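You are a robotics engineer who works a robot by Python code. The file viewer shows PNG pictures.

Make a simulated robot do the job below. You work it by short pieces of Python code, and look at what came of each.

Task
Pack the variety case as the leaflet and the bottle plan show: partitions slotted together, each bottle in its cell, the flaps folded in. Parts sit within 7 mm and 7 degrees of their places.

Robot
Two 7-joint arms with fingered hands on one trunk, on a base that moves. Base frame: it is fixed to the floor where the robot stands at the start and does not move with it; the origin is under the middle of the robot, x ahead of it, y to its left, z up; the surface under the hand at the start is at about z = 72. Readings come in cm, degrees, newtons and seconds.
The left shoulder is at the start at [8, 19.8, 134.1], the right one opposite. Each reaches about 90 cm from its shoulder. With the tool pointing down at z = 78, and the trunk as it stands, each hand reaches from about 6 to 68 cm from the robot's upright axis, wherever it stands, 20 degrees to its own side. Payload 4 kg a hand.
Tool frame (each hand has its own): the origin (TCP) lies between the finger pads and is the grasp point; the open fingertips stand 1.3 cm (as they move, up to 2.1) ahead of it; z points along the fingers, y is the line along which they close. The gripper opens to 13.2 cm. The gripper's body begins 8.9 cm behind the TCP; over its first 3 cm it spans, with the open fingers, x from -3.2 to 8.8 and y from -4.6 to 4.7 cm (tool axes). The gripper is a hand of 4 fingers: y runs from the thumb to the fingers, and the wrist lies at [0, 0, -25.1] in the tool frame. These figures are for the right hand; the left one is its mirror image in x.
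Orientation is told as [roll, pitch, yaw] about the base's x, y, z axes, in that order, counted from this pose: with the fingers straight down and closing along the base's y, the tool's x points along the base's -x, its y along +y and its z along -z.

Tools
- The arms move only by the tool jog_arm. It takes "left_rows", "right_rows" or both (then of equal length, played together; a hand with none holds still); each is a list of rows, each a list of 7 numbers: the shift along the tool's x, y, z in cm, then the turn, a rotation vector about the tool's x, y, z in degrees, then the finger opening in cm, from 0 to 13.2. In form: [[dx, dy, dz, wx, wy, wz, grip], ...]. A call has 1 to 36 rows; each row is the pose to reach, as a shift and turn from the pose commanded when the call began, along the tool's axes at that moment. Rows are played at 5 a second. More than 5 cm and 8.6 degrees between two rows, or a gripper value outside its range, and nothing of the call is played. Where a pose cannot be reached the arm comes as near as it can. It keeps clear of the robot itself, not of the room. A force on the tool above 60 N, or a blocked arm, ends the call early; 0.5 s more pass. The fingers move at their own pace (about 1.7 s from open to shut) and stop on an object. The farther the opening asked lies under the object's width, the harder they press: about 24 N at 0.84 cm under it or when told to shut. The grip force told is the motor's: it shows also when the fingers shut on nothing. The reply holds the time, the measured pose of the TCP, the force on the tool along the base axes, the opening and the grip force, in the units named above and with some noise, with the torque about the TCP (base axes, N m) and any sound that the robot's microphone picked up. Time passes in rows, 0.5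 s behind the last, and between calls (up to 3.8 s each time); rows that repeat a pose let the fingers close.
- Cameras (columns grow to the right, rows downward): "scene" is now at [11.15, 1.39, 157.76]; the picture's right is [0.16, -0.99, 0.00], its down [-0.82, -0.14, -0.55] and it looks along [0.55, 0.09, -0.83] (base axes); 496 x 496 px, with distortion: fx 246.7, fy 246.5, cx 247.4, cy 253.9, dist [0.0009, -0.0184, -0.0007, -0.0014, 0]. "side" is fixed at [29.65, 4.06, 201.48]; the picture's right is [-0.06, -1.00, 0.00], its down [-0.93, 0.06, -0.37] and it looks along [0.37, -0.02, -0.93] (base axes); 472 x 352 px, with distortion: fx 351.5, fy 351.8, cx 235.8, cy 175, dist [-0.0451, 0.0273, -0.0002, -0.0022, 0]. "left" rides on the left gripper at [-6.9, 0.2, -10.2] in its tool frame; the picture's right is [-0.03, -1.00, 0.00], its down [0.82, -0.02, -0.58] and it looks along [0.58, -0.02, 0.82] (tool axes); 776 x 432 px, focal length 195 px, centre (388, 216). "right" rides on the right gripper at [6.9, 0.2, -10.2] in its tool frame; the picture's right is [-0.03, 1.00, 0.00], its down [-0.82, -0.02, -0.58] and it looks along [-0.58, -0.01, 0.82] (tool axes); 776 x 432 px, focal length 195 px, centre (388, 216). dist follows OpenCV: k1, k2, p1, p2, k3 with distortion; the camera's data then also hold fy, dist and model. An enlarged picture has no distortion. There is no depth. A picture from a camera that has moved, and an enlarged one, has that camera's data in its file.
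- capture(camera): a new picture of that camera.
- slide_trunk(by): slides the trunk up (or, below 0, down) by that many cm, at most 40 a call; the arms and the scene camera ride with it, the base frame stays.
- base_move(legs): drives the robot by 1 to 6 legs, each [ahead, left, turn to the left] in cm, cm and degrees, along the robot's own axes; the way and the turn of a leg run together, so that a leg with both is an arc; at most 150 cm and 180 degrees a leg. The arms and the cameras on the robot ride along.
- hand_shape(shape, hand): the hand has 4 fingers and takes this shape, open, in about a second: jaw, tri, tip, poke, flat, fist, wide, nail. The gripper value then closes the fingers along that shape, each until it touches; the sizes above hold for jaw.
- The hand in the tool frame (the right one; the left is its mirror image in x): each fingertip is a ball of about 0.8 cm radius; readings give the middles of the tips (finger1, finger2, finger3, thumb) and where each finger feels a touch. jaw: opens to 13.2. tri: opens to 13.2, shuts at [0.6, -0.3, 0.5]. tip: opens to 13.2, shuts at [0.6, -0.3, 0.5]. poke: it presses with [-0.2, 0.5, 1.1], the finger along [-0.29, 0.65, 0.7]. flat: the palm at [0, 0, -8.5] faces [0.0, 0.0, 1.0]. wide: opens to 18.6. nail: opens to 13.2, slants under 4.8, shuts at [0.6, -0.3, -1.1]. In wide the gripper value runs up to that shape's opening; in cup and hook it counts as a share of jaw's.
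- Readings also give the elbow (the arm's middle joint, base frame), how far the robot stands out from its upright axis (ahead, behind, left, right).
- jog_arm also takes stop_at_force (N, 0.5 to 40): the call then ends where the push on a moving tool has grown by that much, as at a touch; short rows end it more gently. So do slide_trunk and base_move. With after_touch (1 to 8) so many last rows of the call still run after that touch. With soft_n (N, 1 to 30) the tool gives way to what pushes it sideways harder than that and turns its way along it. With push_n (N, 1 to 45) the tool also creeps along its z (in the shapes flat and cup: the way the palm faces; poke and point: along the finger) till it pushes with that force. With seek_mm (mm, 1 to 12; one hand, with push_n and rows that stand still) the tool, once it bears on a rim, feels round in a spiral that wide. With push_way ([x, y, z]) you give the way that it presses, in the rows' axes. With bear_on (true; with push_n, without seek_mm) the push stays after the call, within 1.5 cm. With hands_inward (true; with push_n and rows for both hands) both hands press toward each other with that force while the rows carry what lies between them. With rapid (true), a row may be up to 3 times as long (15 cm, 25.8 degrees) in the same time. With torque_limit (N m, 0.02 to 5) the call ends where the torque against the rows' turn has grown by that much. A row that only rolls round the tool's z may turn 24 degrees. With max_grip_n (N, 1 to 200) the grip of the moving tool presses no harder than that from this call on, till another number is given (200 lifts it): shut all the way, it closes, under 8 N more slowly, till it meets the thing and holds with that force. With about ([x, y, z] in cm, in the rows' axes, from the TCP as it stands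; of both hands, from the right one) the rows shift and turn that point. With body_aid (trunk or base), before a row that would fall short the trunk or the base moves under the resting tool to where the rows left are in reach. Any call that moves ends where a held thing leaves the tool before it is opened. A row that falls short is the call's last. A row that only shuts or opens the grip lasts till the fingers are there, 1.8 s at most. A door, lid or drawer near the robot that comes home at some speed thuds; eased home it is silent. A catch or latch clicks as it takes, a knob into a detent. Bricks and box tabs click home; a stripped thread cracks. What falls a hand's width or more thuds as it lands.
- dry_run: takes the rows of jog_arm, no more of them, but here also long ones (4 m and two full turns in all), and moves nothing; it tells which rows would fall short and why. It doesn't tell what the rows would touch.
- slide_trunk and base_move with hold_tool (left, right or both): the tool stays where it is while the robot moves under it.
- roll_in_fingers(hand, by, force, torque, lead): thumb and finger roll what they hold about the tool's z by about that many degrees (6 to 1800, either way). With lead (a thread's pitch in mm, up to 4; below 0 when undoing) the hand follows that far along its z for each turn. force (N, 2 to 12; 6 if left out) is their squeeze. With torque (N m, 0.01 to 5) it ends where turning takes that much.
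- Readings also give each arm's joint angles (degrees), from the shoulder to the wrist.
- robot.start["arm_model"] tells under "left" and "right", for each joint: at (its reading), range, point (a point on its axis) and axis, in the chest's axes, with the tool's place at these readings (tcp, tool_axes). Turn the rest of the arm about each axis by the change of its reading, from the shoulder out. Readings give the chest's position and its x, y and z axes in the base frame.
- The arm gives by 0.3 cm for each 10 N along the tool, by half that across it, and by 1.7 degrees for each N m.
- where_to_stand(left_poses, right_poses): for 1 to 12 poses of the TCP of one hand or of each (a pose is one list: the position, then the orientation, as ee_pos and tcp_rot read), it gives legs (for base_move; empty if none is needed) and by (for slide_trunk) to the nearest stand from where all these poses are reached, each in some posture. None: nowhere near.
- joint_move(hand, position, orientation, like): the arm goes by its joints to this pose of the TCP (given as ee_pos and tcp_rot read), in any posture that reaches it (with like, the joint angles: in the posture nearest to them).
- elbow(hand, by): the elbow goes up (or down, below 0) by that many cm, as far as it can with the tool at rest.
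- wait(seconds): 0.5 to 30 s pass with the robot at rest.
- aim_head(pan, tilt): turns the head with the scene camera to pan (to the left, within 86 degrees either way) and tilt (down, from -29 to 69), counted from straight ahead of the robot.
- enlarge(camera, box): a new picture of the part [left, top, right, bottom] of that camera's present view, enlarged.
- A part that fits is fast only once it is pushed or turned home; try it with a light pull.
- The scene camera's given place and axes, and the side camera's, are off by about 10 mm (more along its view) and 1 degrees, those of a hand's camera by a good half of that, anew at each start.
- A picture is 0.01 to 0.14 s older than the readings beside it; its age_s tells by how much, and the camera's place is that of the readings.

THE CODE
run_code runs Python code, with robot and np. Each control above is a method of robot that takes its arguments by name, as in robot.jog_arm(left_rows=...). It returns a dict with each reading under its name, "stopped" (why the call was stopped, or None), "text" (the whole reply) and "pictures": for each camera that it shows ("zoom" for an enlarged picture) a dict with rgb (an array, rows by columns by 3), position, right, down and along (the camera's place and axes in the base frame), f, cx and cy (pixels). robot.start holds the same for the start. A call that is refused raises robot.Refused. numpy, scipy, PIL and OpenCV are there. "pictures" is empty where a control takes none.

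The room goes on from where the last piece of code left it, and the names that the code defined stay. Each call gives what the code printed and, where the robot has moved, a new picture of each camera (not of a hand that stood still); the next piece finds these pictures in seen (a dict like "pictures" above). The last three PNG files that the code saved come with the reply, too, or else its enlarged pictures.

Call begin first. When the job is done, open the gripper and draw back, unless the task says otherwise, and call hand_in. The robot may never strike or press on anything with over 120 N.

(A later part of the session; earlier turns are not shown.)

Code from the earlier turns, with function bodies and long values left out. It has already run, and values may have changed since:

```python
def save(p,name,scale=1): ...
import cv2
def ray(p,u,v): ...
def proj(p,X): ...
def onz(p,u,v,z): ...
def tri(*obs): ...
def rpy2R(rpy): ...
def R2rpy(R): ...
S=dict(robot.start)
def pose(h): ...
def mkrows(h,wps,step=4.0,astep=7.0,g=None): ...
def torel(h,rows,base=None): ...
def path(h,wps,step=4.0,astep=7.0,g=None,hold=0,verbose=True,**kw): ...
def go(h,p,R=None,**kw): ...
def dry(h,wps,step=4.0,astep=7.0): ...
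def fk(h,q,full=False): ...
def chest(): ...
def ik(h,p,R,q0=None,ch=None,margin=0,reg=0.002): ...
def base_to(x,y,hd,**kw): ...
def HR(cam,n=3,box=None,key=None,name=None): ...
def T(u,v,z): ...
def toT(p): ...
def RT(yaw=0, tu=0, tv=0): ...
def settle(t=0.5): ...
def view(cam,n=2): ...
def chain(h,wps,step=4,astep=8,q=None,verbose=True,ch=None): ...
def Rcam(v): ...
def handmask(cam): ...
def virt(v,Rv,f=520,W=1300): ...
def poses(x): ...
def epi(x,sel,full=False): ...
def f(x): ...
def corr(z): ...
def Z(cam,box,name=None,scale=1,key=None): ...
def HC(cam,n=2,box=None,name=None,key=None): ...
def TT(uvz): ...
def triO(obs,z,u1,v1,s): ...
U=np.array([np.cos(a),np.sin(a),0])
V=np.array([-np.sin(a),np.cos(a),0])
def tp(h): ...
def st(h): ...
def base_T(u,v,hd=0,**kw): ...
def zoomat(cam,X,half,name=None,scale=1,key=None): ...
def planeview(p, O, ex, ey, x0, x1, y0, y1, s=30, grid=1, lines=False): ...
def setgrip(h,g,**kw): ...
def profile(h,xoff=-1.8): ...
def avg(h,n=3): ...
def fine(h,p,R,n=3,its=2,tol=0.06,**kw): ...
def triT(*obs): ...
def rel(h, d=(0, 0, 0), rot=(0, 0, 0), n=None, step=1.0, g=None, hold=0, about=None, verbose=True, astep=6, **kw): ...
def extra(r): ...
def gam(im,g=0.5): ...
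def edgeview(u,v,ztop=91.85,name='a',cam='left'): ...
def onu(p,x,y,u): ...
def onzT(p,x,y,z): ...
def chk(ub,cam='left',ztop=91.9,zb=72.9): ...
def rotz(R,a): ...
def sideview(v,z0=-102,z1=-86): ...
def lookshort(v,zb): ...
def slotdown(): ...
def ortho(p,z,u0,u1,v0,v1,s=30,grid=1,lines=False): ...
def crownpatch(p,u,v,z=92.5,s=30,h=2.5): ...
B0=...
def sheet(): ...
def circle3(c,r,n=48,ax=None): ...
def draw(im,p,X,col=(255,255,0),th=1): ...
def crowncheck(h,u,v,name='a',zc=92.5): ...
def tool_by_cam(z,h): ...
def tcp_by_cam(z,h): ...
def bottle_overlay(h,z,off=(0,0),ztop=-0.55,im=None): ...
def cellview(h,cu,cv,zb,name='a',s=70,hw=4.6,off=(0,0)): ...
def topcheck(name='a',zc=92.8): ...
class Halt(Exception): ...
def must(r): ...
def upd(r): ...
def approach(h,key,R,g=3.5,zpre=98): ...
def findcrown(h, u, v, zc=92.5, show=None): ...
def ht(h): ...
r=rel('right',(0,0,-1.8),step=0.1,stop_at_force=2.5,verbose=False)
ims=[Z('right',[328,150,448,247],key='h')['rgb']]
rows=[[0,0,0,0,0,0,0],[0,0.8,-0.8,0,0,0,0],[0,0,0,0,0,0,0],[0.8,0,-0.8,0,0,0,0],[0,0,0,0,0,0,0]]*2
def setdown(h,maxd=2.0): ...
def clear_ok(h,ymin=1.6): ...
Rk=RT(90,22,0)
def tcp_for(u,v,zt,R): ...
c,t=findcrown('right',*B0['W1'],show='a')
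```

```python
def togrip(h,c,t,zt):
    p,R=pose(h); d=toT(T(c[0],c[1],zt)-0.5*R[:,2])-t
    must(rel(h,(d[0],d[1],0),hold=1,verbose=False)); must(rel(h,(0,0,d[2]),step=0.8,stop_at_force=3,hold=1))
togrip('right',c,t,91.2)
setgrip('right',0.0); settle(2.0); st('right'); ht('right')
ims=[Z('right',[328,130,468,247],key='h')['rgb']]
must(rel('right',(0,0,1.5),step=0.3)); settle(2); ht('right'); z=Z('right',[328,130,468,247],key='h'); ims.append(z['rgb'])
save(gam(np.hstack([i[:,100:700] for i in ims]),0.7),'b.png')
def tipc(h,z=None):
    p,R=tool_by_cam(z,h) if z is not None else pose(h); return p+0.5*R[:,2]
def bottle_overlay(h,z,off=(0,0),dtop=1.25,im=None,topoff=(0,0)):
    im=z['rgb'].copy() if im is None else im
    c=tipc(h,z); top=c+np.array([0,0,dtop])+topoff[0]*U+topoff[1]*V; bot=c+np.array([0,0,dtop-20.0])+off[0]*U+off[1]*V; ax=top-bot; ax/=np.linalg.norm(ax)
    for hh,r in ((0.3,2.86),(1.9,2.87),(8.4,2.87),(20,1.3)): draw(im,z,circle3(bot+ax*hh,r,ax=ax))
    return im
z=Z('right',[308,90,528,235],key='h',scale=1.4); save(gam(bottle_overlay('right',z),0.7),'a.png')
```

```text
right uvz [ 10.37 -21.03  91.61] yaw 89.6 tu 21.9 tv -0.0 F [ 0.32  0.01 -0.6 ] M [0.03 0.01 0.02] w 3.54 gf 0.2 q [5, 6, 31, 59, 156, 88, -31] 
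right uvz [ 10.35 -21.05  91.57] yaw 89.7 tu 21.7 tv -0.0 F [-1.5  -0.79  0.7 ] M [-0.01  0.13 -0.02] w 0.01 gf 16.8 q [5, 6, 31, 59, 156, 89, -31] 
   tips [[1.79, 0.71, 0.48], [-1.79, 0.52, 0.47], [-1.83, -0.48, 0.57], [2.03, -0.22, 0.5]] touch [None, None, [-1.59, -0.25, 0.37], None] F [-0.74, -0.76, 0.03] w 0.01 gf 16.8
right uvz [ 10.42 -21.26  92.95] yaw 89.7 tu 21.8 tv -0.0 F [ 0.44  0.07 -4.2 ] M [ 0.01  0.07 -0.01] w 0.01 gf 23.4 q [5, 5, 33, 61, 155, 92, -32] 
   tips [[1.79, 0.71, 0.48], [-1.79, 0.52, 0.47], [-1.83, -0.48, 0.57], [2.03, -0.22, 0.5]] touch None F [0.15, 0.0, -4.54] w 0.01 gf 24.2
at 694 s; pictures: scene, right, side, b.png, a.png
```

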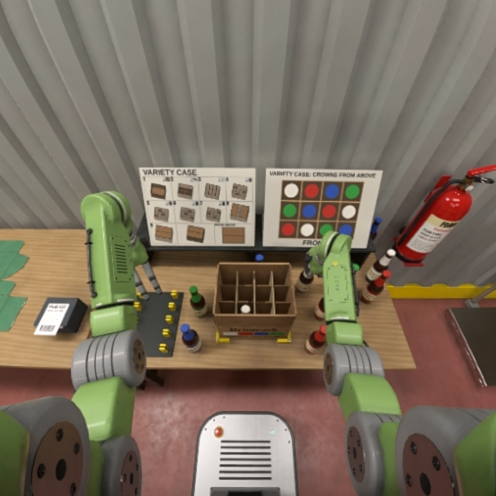

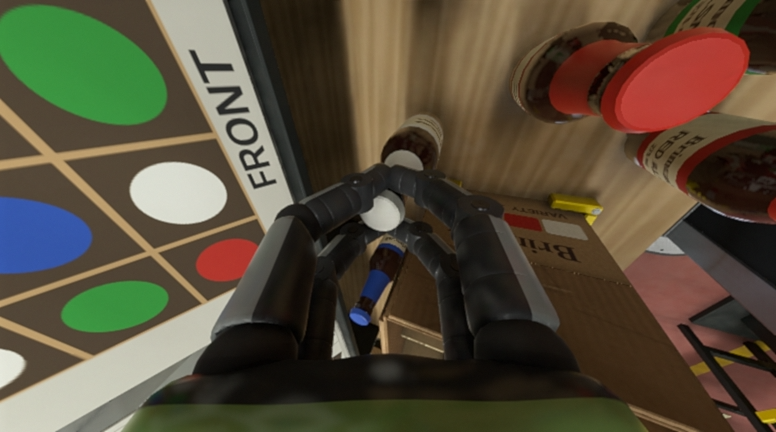

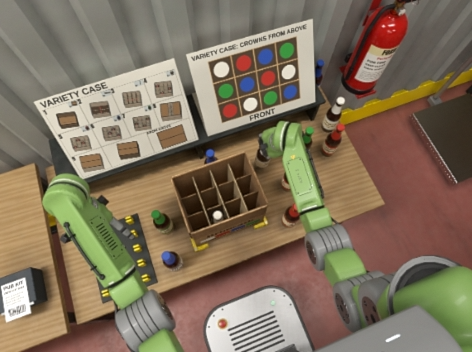

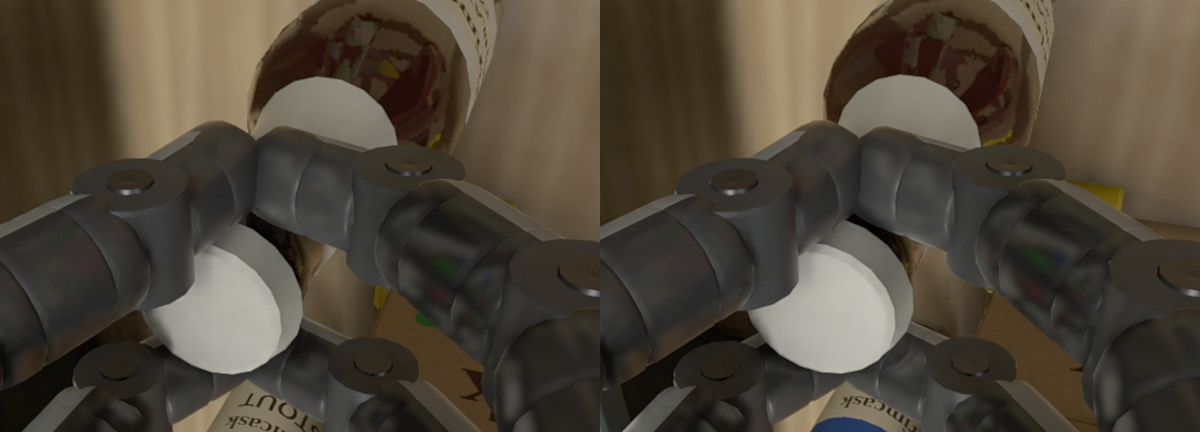

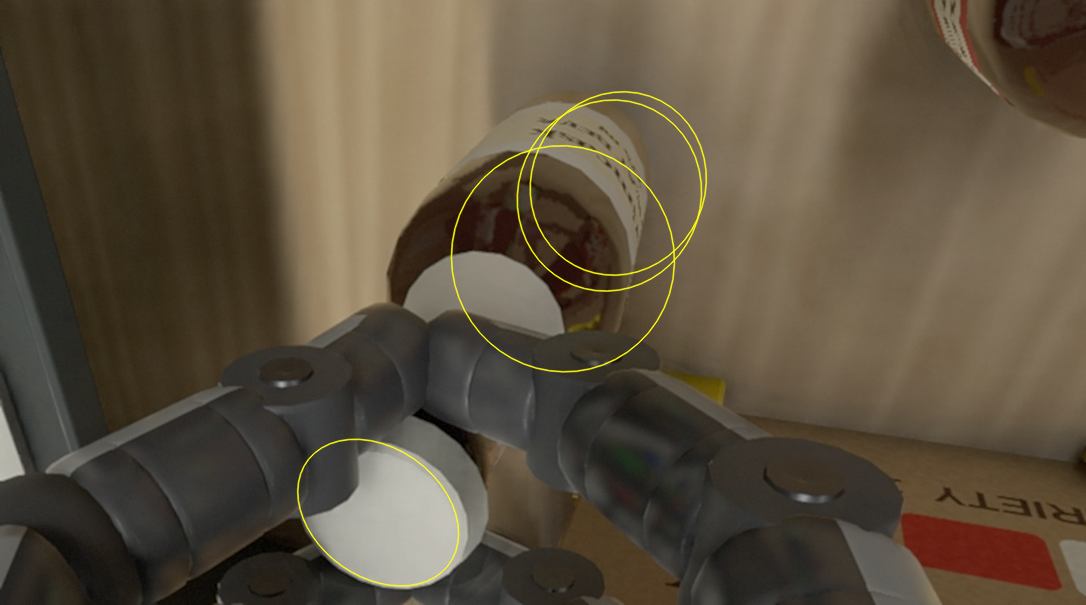

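```python
must(rel('right',(0,0,0),(0,6.0,0),n=5,hold=3,about=tipc('right'))); settle(1)
z=Z('right',[308,90,528,235],key='h',scale=1.2); save(gam(bottle_overlay('right',z),0.7),'a.png'); ht('right')
```

```text
right uvz [ 10.41 -21.27  92.94] yaw 89.7 tu 16.1 tv 0.1 F [-0.57 -0.14 -4.5 ] M [-0.01  0.04  0.03] w 0.01 gf 24.0 q [5, 10, 32, 55, 152, 98, -34] 
   tips [[1.79, 0.71, 0.48], [-1.79, 0.52, 0.47], [-1.83, -0.48, 0.57], [2.03, -0.22, 0.5]] touch None F [0.13, 0.09, -4.6] w 0.01 gf 24.0
at 697 s; pictures: scene, right, side, a.png
```

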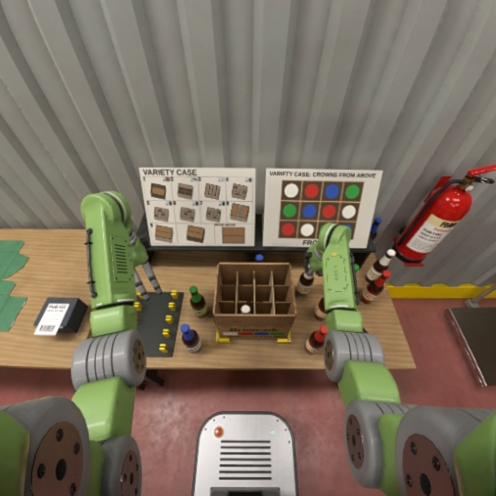

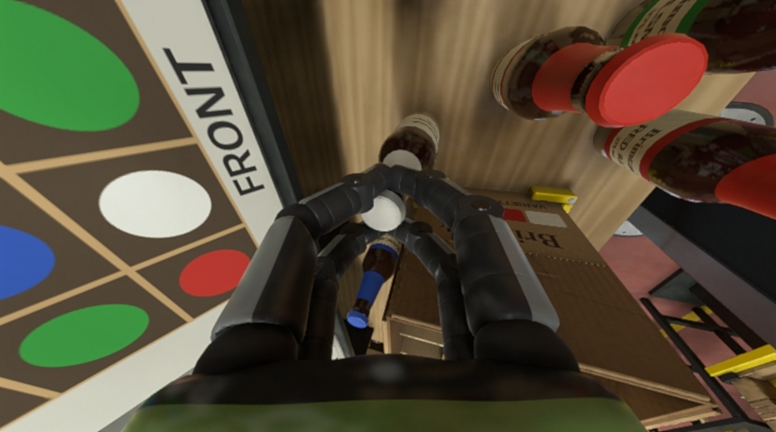

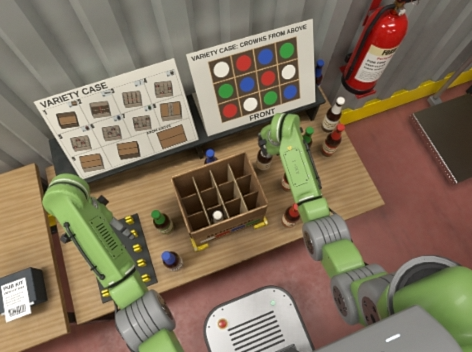

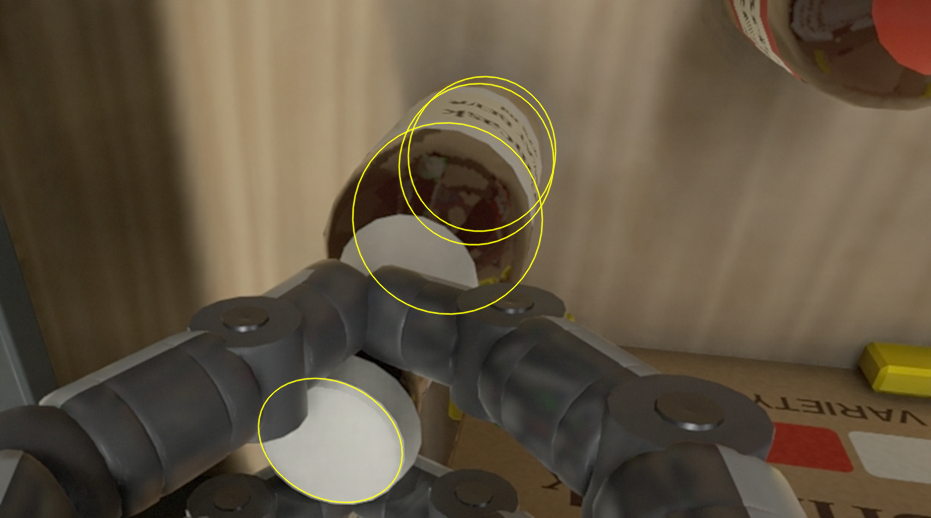

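```python
must(rel('right',(0,0,0),(0,1.0,0),n=2,hold=1,about=tipc('right')))
Rk=RT(90,15,0); c=toT(tipc('right'))
wps=[(tcp_for(c[0],c[1],116,Rk),Rk),(tcp_for(9,-5,116,Rk),Rk),(tcp_for(6.3,9.35,116,Rk),Rk)]
print(dry('right',wps+[(tcp_for(6.3,9.35,92.5,RT(90,22,0)),RT(90,22,0))]))
must(path('right',wps[:1],step=2.5)); must(path('right',wps[1:],step=2.0,hold=3)); settle(1.5)
def cellview(h,cu,cv,dtop=1.25,name='a',s=66,hw=4.7,off=(0,0)):
    zb=toT(tipc(h))[2]+dtop-20+0.3
    cam=robot.capture(camera=h)['pictures'][h]; d=cam['position']-T(cu,cv,zb); d[2]=0; d/=np.linalg.norm(d)
    z=zoomat(h,T(cu,cv,zb)+d*0.7,68,key='cv'); print('tips by cam',toT(tipc(h,z)),'cam',toT(z['position']),'F',S.get(h+'_mean force'))
    ims=[]
    for zz in (zb,91.8):
        im=gam(ortho('cv',zz,cu-hw,cu+hw,cv-hw,cv+hw,s,1),0.6); c=int(hw*s*16)-8
        if zz==zb:
            cv2.circle(im,(c-int(off[1]*s*16),c-int(off[0]*s*16)),int(2.86*s*16),(255,255,0),1,cv2.LINE_AA,4)
            o=toT(z['position'])
            for hh in (1.6,8.1):
                k=(o[2]-zb)/(o[2]-zb-hh); uu=o[0]+(cu+off[0]-o[0])*k; vv=o[1]+(cv+off[1]-o[1])*k
                cv2.circle(im,(c-int((vv-cv)*s*16),c-int((uu-cu)*s*16)),int(2.87*k*s*16),(255,0,255),1,cv2.LINE_AA,4)
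        else:
            k=int(2.985*s*16); cv2.rectangle(im,(c-k,c-k),(c+k,c+k),(0,255,0),1,cv2.LINE_AA,4)
        ims.append(im)
    save(np.hstack(ims),name+'.png')
cellview('right',6.35,9.4)
```

```text
right uvz [ 10.44 -21.3   93.  ] yaw 89.7 tu 15.1 tv 0.1 F [ 0.02  0.41 -4.  ] M [-0.02  0.02 -0.02] w 0.01 gf 23.6 q [5, 11, 32, 54, 151, 99, -35] 
every row is in reach
right fingertips at the last pose, as now bent (base frame): [[68.6, 15.8, 92.3], [67.7, 19.2, 92.3], [68.6, 19.5, 92.6], [69.5, 15.8, 92.7]]
right uvz [ 10.23 -21.21 116.64] yaw 90.1 tu 14.9 tv -0.2 F [-0.61  0.4  -5.5 ] M [-0.03  0.02  0.  ] w 0.01 gf 23.6 q [5, 14, 62, 49, 125, 142, -60] 
right uvz [  6.38   9.52 116.66] yaw 90.1 tu 15.3 tv -0.1 F [ 0.01 -0.32 -4.1 ] M [ 0.01 -0.01  0.  ] w 0.01 gf 23.7 q [-31, 24, 51, 49, 116, 143, -29] 
tips by cam [  6.53   9.48 115.98] cam [  3.49   2.46 126.56] F [0.05, -0.19, -4.73]
at 707 s; pictures: scene, right, side, a.png
```

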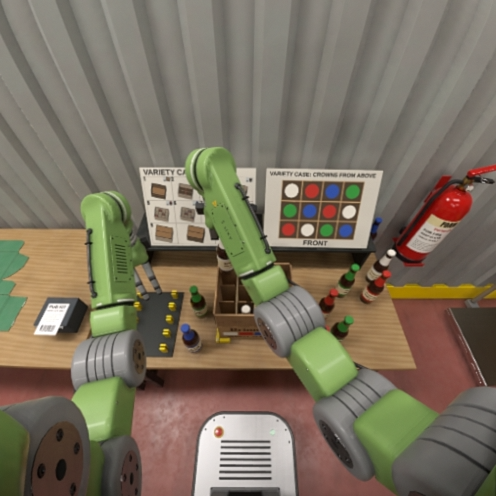

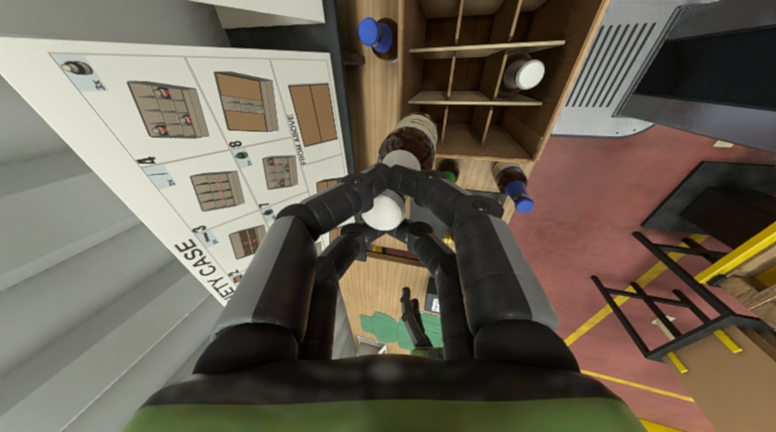

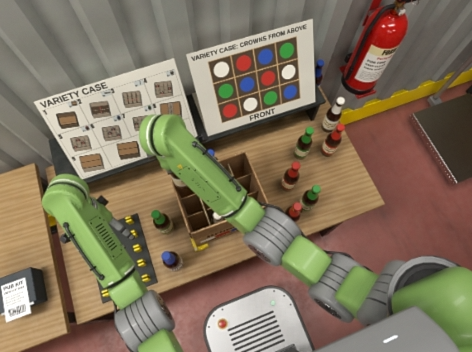

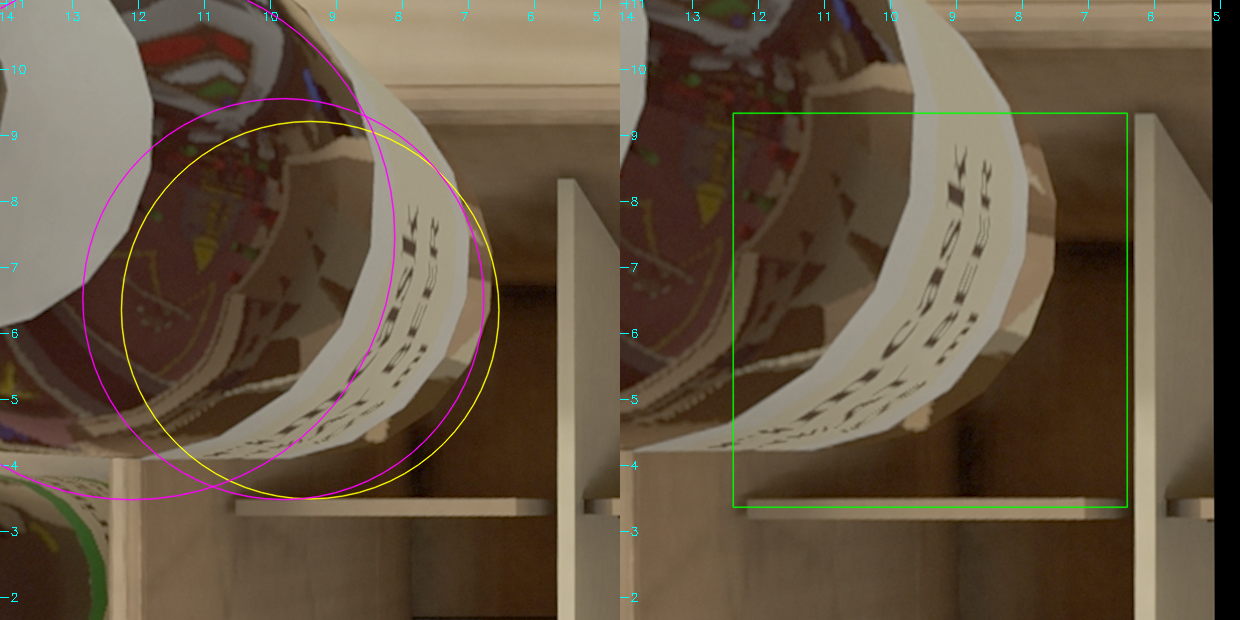

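```python
def edgemap(z,sg=1.2):
    g=cv2.GaussianBlur(gam(z['rgb'],0.6).astype(np.float32),(0,0),sg); gx=cv2.Sobel(g,cv2.CV_32F,1,0); gy=cv2.Sobel(g,cv2.CV_32F,0,1); return gx,gy
def bottle_pts(z,c,bot,dtop):
    top=c+np.array([0,0,dtop]); ax=top-bot; ax/=np.linalg.norm(ax); o=z['position']
    d=o-bot; d-=ax*(d@ax); D=np.linalg.norm(d); e1=d/D; e2=np.cross(ax,e1); r=2.83; am=np.arccos(r/D); segs=[]
    for hh in (1.8,8.5):
        t=np.linspace(-am,am,30); segs.append(bot+ax*hh+r*(np.cos(t)[:,None]*e1+np.sin(t)[:,None]*e2))
    for sg in (-1,1):
        hh=np.linspace(1.8,8.5,30); segs.append(bot+hh[:,None]*ax+r*(np.cos(am)*e1+sg*np.sin(am)*e2))
    return segs
def fitbottle(h,z,dtop):
    gx,gy=edgemap(z); c=tipc(h,z); best=(-1,0,0)
    def score(du,dv):
        sc=0
        for sgm in bottle_pts(z,c,c+np.array([0,0,dtop-20])+du*U+dv*V,dtop):
            px=proj(z,sgm).astype(np.float32); t=np.gradient(px,axis=0); n=np.stack([-t[:,1],t[:,0]],1); n/=np.linalg.norm(n,axis=1,keepdims=True)
            a=cv2.remap(gx,px[:,0:1].copy(),px[:,1:2].copy(),cv2.INTER_LINEAR)[:,0]; b=cv2.remap(gy,px[:,0:1].copy(),px[:,1:2].copy(),cv2.INTER_LINEAR)[:,0]
            sc+=np.minimum(np.linalg.norm(a*n[:,0:1]+b*n[:,1:2],axis=1),120).mean()
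        return sc
    for rng_,stp in ((1.2,0.08),(0.08,0.02)):
        c0=best[1:]
        for du in np.arange(-rng_,rng_+1e-6,stp):
            for dv in np.arange(-rng_,rng_+1e-6,stp):
                sc=score(c0[0]+du,c0[1]+dv)
                if sc>best[0]: best=(sc,c0[0]+du,c0[1]+dv)
    return c,c+np.array([0,0,dtop-20])+best[1]*U+best[2]*V
def cellview(h,cu,cv,dtop=1.25,name='a',s=60,hw=5.2):
    zb=toT(tipc(h))[2]+dtop-20
    cam=robot.capture(camera=h)['pictures'][h]; d=cam['position']-T(cu,cv,zb); d[2]=0; d/=np.linalg.norm(d)
    z=zoomat(h,T(cu,cv,zb)-d*0.5,80,key='cv'); c,bot=fitbottle(h,z,dtop)
    print('tips',toT(c),'FOOT',toT(bot),'F',S.get(h+'_mean force'))
    im=gam(z['rgb'],0.6)
    for sgm in bottle_pts(z,c,bot,dtop): draw(im,z,sgm,(255,0,255))
    o=gam(ortho('cv',91.8,cu-hw,cu+hw,cv-hw,cv+hw,s,1),0.6); k=int(2.985*s*16); cc=int(hw*s*16)-8
    cv2.rectangle(o,(cc-k,cc-k),(cc+k,cc+k),(0,255,0),1,cv2.LINE_AA,4); b=toT(bot)
    cv2.circle(o,(cc-int((b[1]-cv)*s*16),cc-int((b[0]-cu)*s*16)),int(2.86*s*16),(255,255,0),1,cv2.LINE_AA,4)
    im=cv2.resize(im[:,130:650],(int(520*o.shape[0]/432),o.shape[0]))
    save(np.hstack([im,o]),name+'.png'); return b
must(rel('right',(-0.12,-0.15,-0.6),(0,1.2,0),n=3,hold=3,about=tipc('right'))); settle(1)
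b=cellview('right',6.35,9.4)
```

```text
right uvz [  6.05   9.48 115.77] yaw 90.1 tu 14.0 tv -0.1 F [-0.08  0.76 -4.9 ] M [ 0.02  0.03 -0.01] w 0.01 gf 23.8 q [-31, 24, 51, 48, 116, 143, -29] 
tips [  6.3    9.26 115.27] FOOT [ 6.46  9.42 96.52] F [-0.02, -0.22, -4.61]
at 709 s; pictures: scene, right, side, a.png
```

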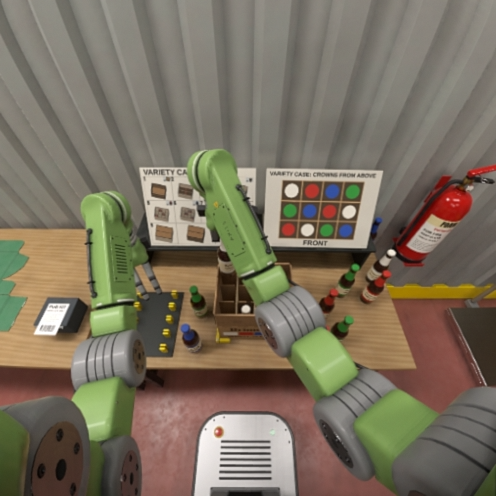

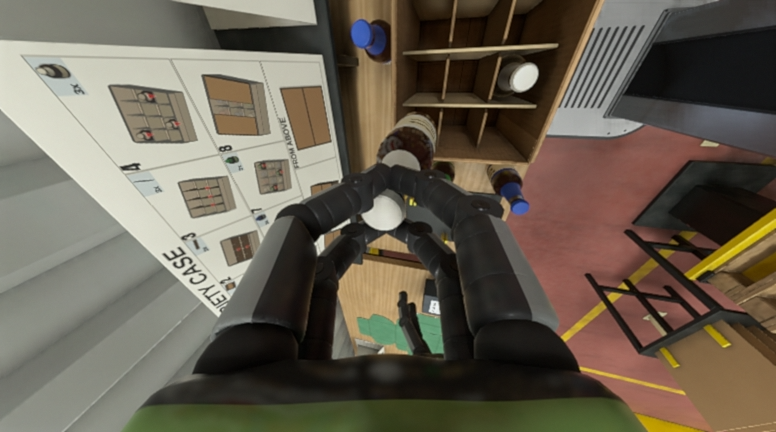

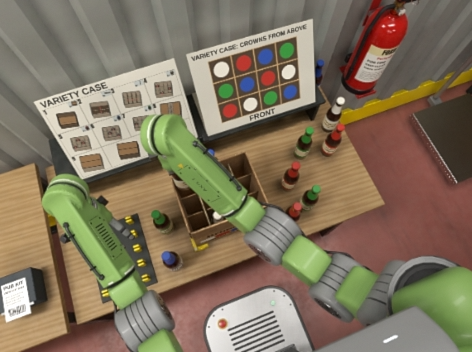

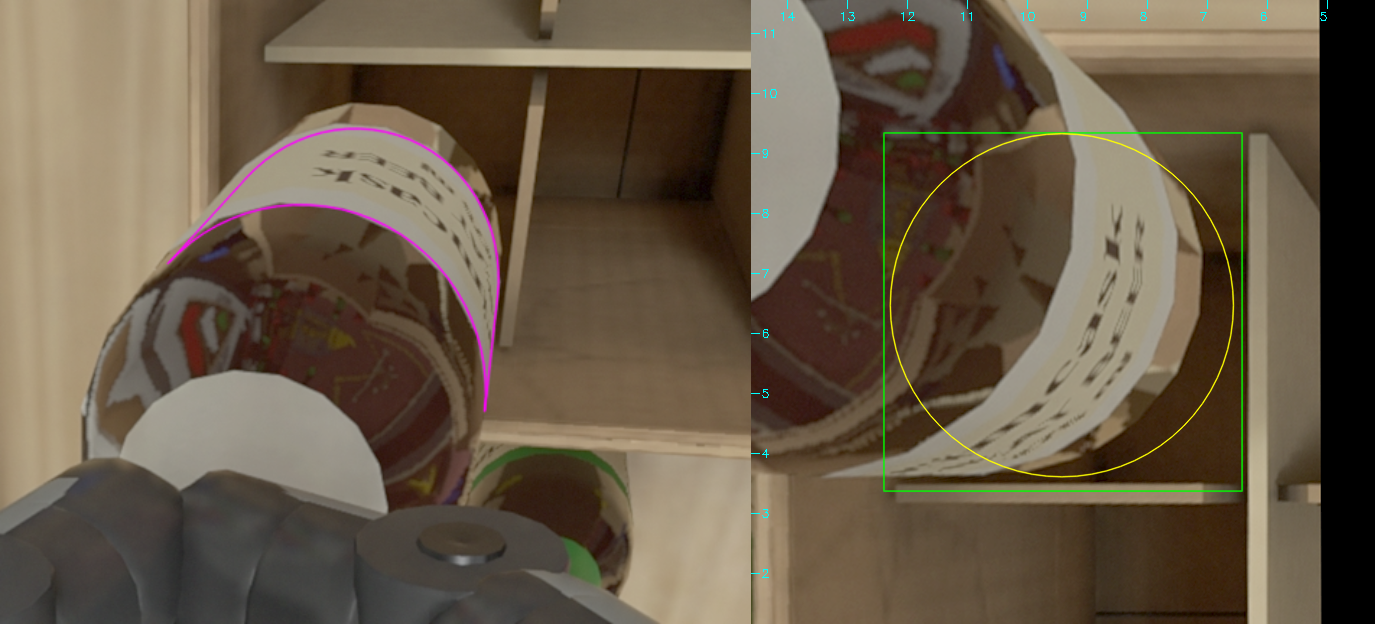

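```python
must(rel('right',(0,-0.05,-0.1),hold=1,verbose=False))
must(rel('right',(0,0,-6.5),step=0.35,stop_at_force=2))
c=toT(tipc('right')); print(c)
must(rel('right',(0.0,0,94.6-c[2]),step=0.8,stop_at_force=2.5)); settle(); ht('right')
Z('right',[208,90,568,290],'a',1.5)
```

```text
right uvz [  6.11   9.25 109.22] yaw 90.1 tu 13.9 tv -0.2 F [-0.9  -1.19 -4.7 ] M [ 0.02 -0.01  0.01] w 0.01 gf 23.9 q [-30, 21, 42, 54, 124, 132, -21] 
[  6.23   9.25 108.73]
right uvz [ 6.15  9.31 94.95] yaw 90.1 tu 13.9 tv -0.1 F [-0.37 -0.51 -4.4 ] M [0.01 0.06 0.  ] w 0.01 gf 24.4 q [-31, 22, 23, 54, 140, 105, -3] 
   tips [[1.79, 0.71, 0.48], [-1.79, 0.52, 0.47], [-1.83, -0.48, 0.57], [2.02, -0.26, 0.39]] touch None F [0.1, 0.03, -4.53] w 0.01 gf 23.7
at 720 s; pictures: scene, right, side, a.png
```

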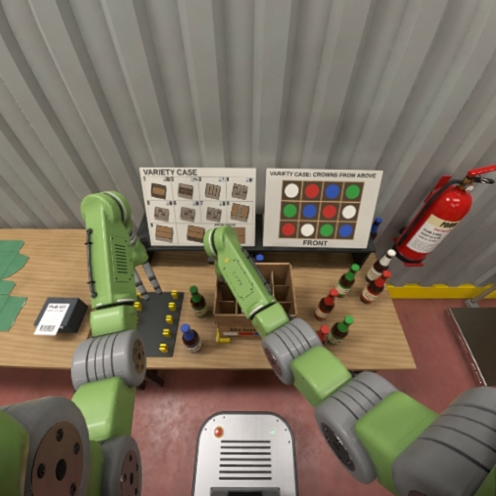

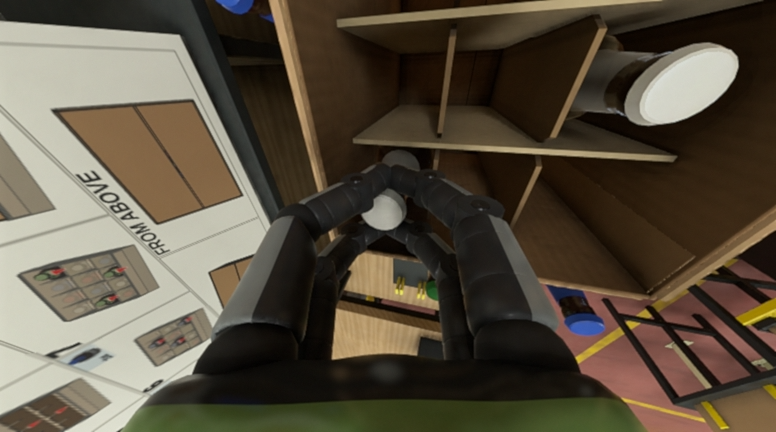

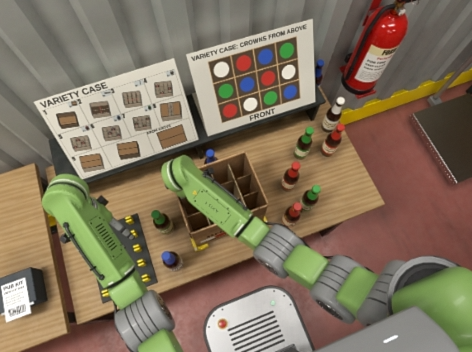

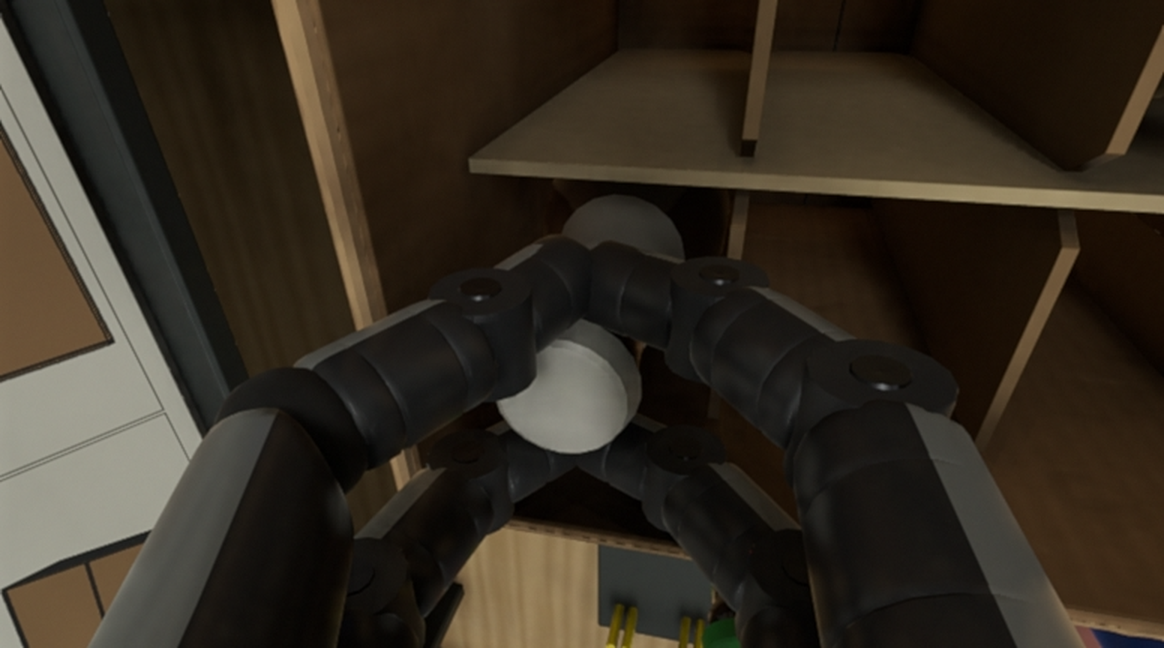

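```python
must(rel('right',(0,0,-0.8),(0,-7,0),n=6,about=tipc('right'),stop_at_force=3)); settle(); ht('right')
c=toT(tipc('right')); r=rel('right',(0,0,92.25-c[2]),step=0.15,stop_at_force=2.0); settle(); ht('right'); print(toT(tipc('right')))
Z('right',[208,90,568,290],'a',1.5)
```

```text
right uvz [ 5.97  9.41 94.31] yaw 90.1 tu 20.7 tv 0.0 F [-1.56 -0.98 -4.8 ] M [0.01 0.13 0.01] w 0.01 gf 24.1 q [-32, 17, 23, 59, 139, 98, 2] 
   tips [[1.79, 0.71, 0.48], [-1.79, 0.52, 0.47], [-1.83, -0.48, 0.57], [1.9, -0.22, 0.48]] touch None F [-0.48, -0.18, -4.73] w 0.01 gf 23.9
right uvz [ 5.92  9.38 92.69] yaw 90.0 tu 20.8 tv 0.0 F [-1.21  0.48 -4.6 ] M [ 0.02  0.1  -0.02] w 0.01 gf 23.9 q [-32, 17, 21, 58, 140, 95, 4] 
   tips [[1.79, 0.71, 0.48], [-1.79, 0.52, 0.47], [-1.83, -0.48, 0.57], [2.01, -0.28, 0.44]] touch None F [-0.5, -0.47, -4.71] w 0.01 gf 24.2
[ 6.12  9.38 92.23]
at 726 s; pictures: scene, right, side, a.png
```

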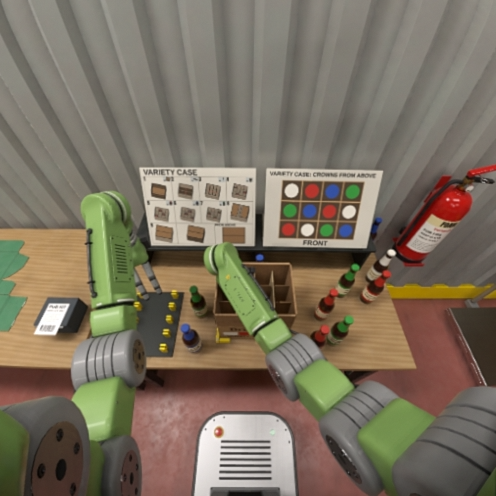

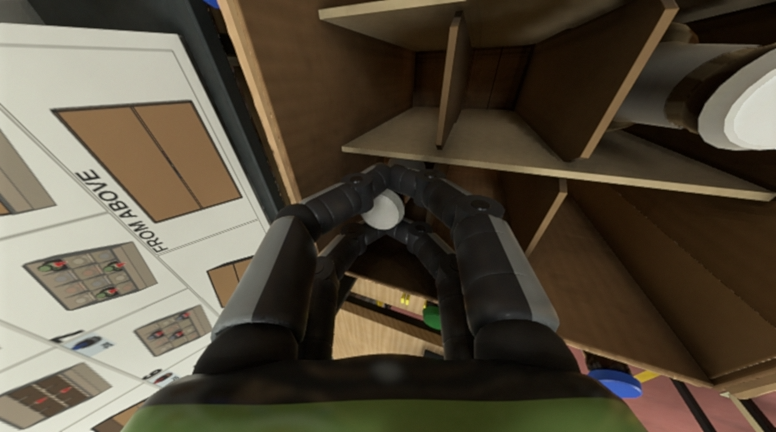

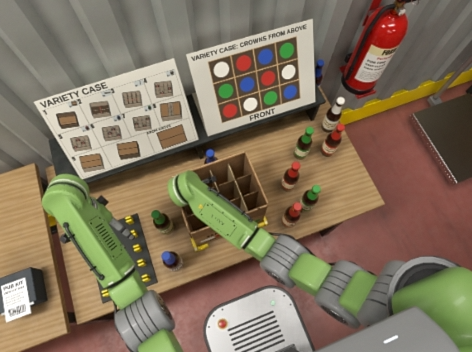

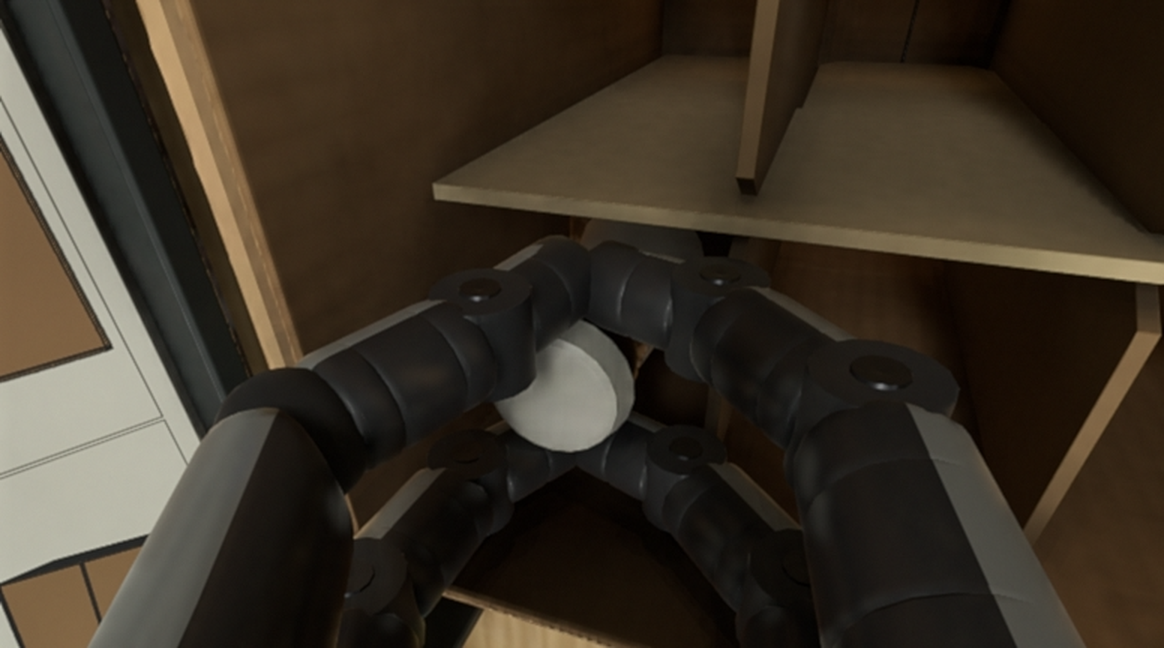

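```python
r=rel('right',(0.1,0,-0.9),step=0.08,stop_at_force=1.5); settle(); ht('right'); print(toT(tipc('right')))
```

```text
right uvz [ 6.    9.4  92.44] yaw 90.0 tu 20.8 tv 0.0 F [ 0.12  0.38 -4.8 ] M [-0.01  0.12 -0.01] w 0.01 gf 23.5 q [-32, 18, 21, 58, 140, 94, 5] stopped in row 7 (right hand): the force on the tool changed by as much as was asked; the commanded pose now lies on the row's line, as far along as the tool got
   >> stopped in row 7 (right hand): the force on the tool changed by as much as was asked; the commanded pose now lies on the row's line, as far along as the tool got
   tips [[1.79, 0.71, 0.48], [-1.79, 0.52, 0.47], [-1.83, -0.48, 0.57], [2.01, -0.28, 0.44]] touch None F [-0.25, -0.03, -4.27] w 0.01 gf 23.9
[ 6.18  9.39 92.01]
at 728 s; pictures: scene, side
```

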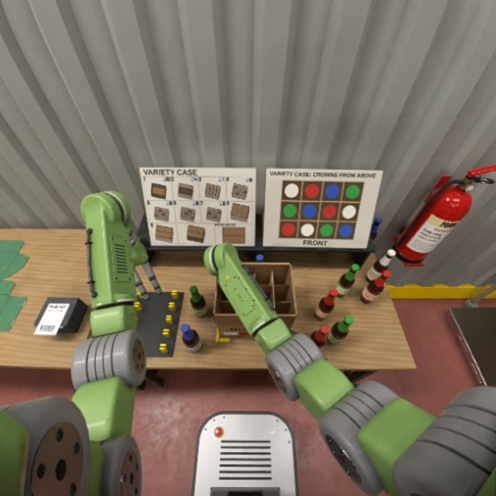

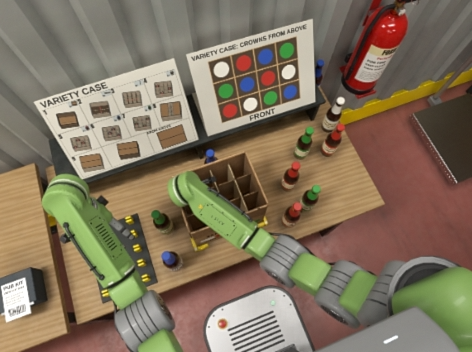

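```python
rel('right',(0,0,0.22),hold=1)
setgrip('right',1.0); settle(1); ht('right')
must(rel('right',(-0.1,0,0.45),step=0.15,stop_at_force=2.5)); settle(); ht('right')
setgrip('right',2.0); settle(1); ht('right')
Z('right',[208,90,568,290],'a',1.5)
```

```text
right uvz [ 6.    9.26 92.9 ] yaw 90.0 tu 20.9 tv 0.0 F [-0.39  0.75 -5.6 ] M [-0.02  0.12  0.  ] w 0.01 gf 24.1 q [-32, 17, 21, 58, 140, 95, 4] 
   tips [[1.79, 1.12, 0.36], [-1.86, 1.11, 0.47], [-1.74, -1.03, 0.52], [1.78, -1.17, 0.46]] touch [None, None, [-1.15, -0.85, 0.37], [1.16, -0.87, 0.4]] F [0.29, 0.64, 1.01] w 0.91 gf 0.4
right uvz [ 5.92  9.25 93.09] yaw 90.1 tu 21.2 tv -0.0 F [ 0.14 -0.57 -0.6 ] M [ 0.01  0.03 -0.02] w 1.02 gf 0.8 q [-32, 17, 22, 59, 140, 95, 4] 
   tips [[1.84, 1.17, 0.47], [-1.87, 1.2, 0.44], [-1.86, -1.33, 0.44], [1.85, -1.25, 0.49]] touch [None, None, [-1.14, -1.09, 0.52], [1.19, -1.01, 0.49]] F [0.27, 0.24, -0.26] w 1.02 gf 0.7
   tips [[1.82, 1.8, 0.42], [-1.79, 1.71, 0.55], [-1.77, -1.67, 0.5], [1.81, -1.82, 0.55]] touch [None, None, [-1.74, -4.23, -0.87], None] F [-1.3, -0.65, -0.26] w 2.04 gf 0.1
at 735 s; pictures: scene, right, side, a.png
```

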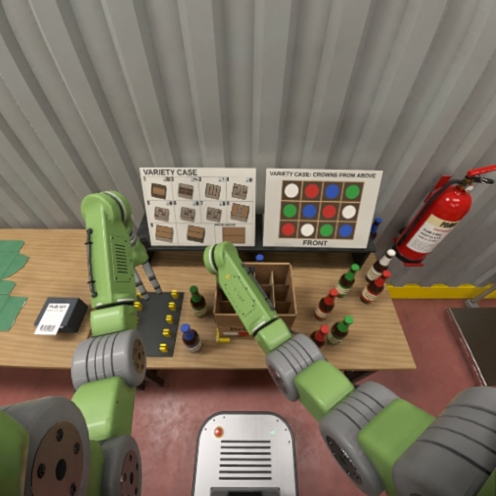

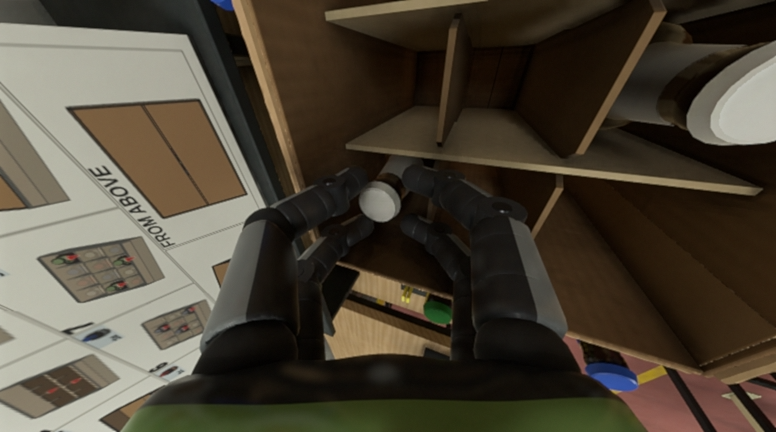

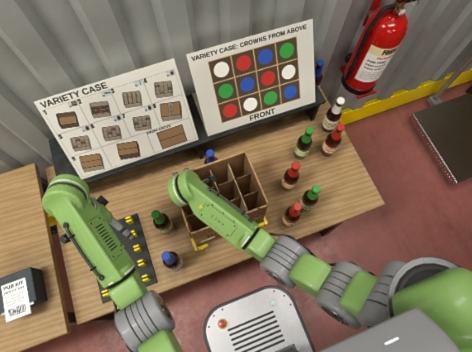

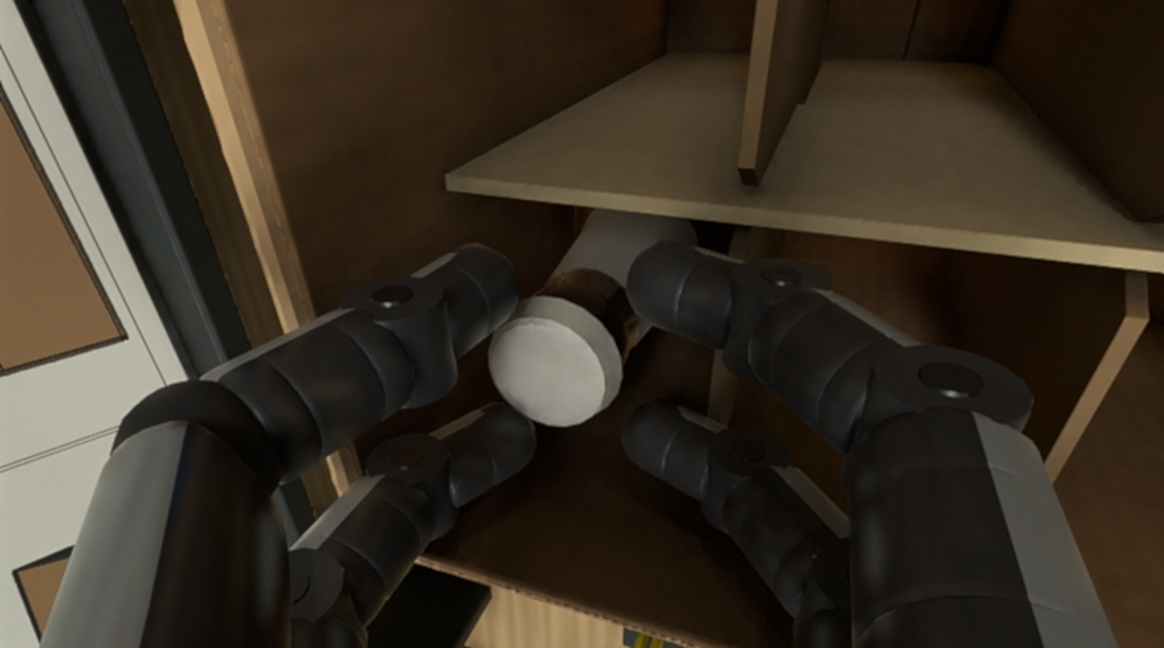

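```python
must(rel('right',(-0.1,0,0.6),step=0.15,stop_at_force=2.5)); must(rel('right',(-0.6,-0.1,3),step=0.4,stop_at_force=2.5)); settle(); ht('right')
assert S['right_mean force'][2]>-1.5
must(rel('right',(-1,0,8),step=2.5))
must(go('right',T(2,-25,106),RT(30),g=3.5)); settle()
topcheck()
# the fire extinguisher and boards, for clearance
Z('side',[290,0,440,112],'b',2); Z('scene',[340,150,496,306],'c',1.6)
```

```text
right uvz [ 5.93  9.42 93.84] yaw 90.1 tu 21.3 tv -0.0 F [-1.29 -0.12 -0.2 ] M [0.   0.   0.03] w 2.07 gf 0.0 q [-32, 16, 23, 60, 139, 97, 3] 
right uvz [ 5.19  9.27 96.83] yaw 90.1 tu 21.2 tv -0.0 F [-0.43 -0.7  -0.5 ] M [ 0.02 -0.01 -0.02] w 2.02 gf 0.1 q [-33, 14, 27, 63, 136, 104, -1] 
   tips [[1.82, 1.8, 0.42], [-1.79, 1.71, 0.55], [-1.79, -1.82, 0.43], [1.81, -1.82, 0.55]] touch None F [0.0, 0.27, 0.27] w 2.02 gf 0.0
right uvz [  4.25   9.23 105.  ] yaw 90.1 tu 21.3 tv 0.0 F [-0.5  -0.26 -0.9 ] M [0.03 0.02 0.01] w 2.03 gf 0.1 q [-33, 11, 38, 66, 127, 120, -11] 
right uvz [  1.95 -24.91 105.83] yaw 29.8 tu -0.2 tv -0.0 F [ 0.17  0.89 -0.6 ] M [ 0.02 -0.03 -0.01] w 3.47 gf 0.0 q [10, 4, 57, 53, 116, 152, -13]
at 744 s; pictures: scene, right, side, a.png, b.png, c.png
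```

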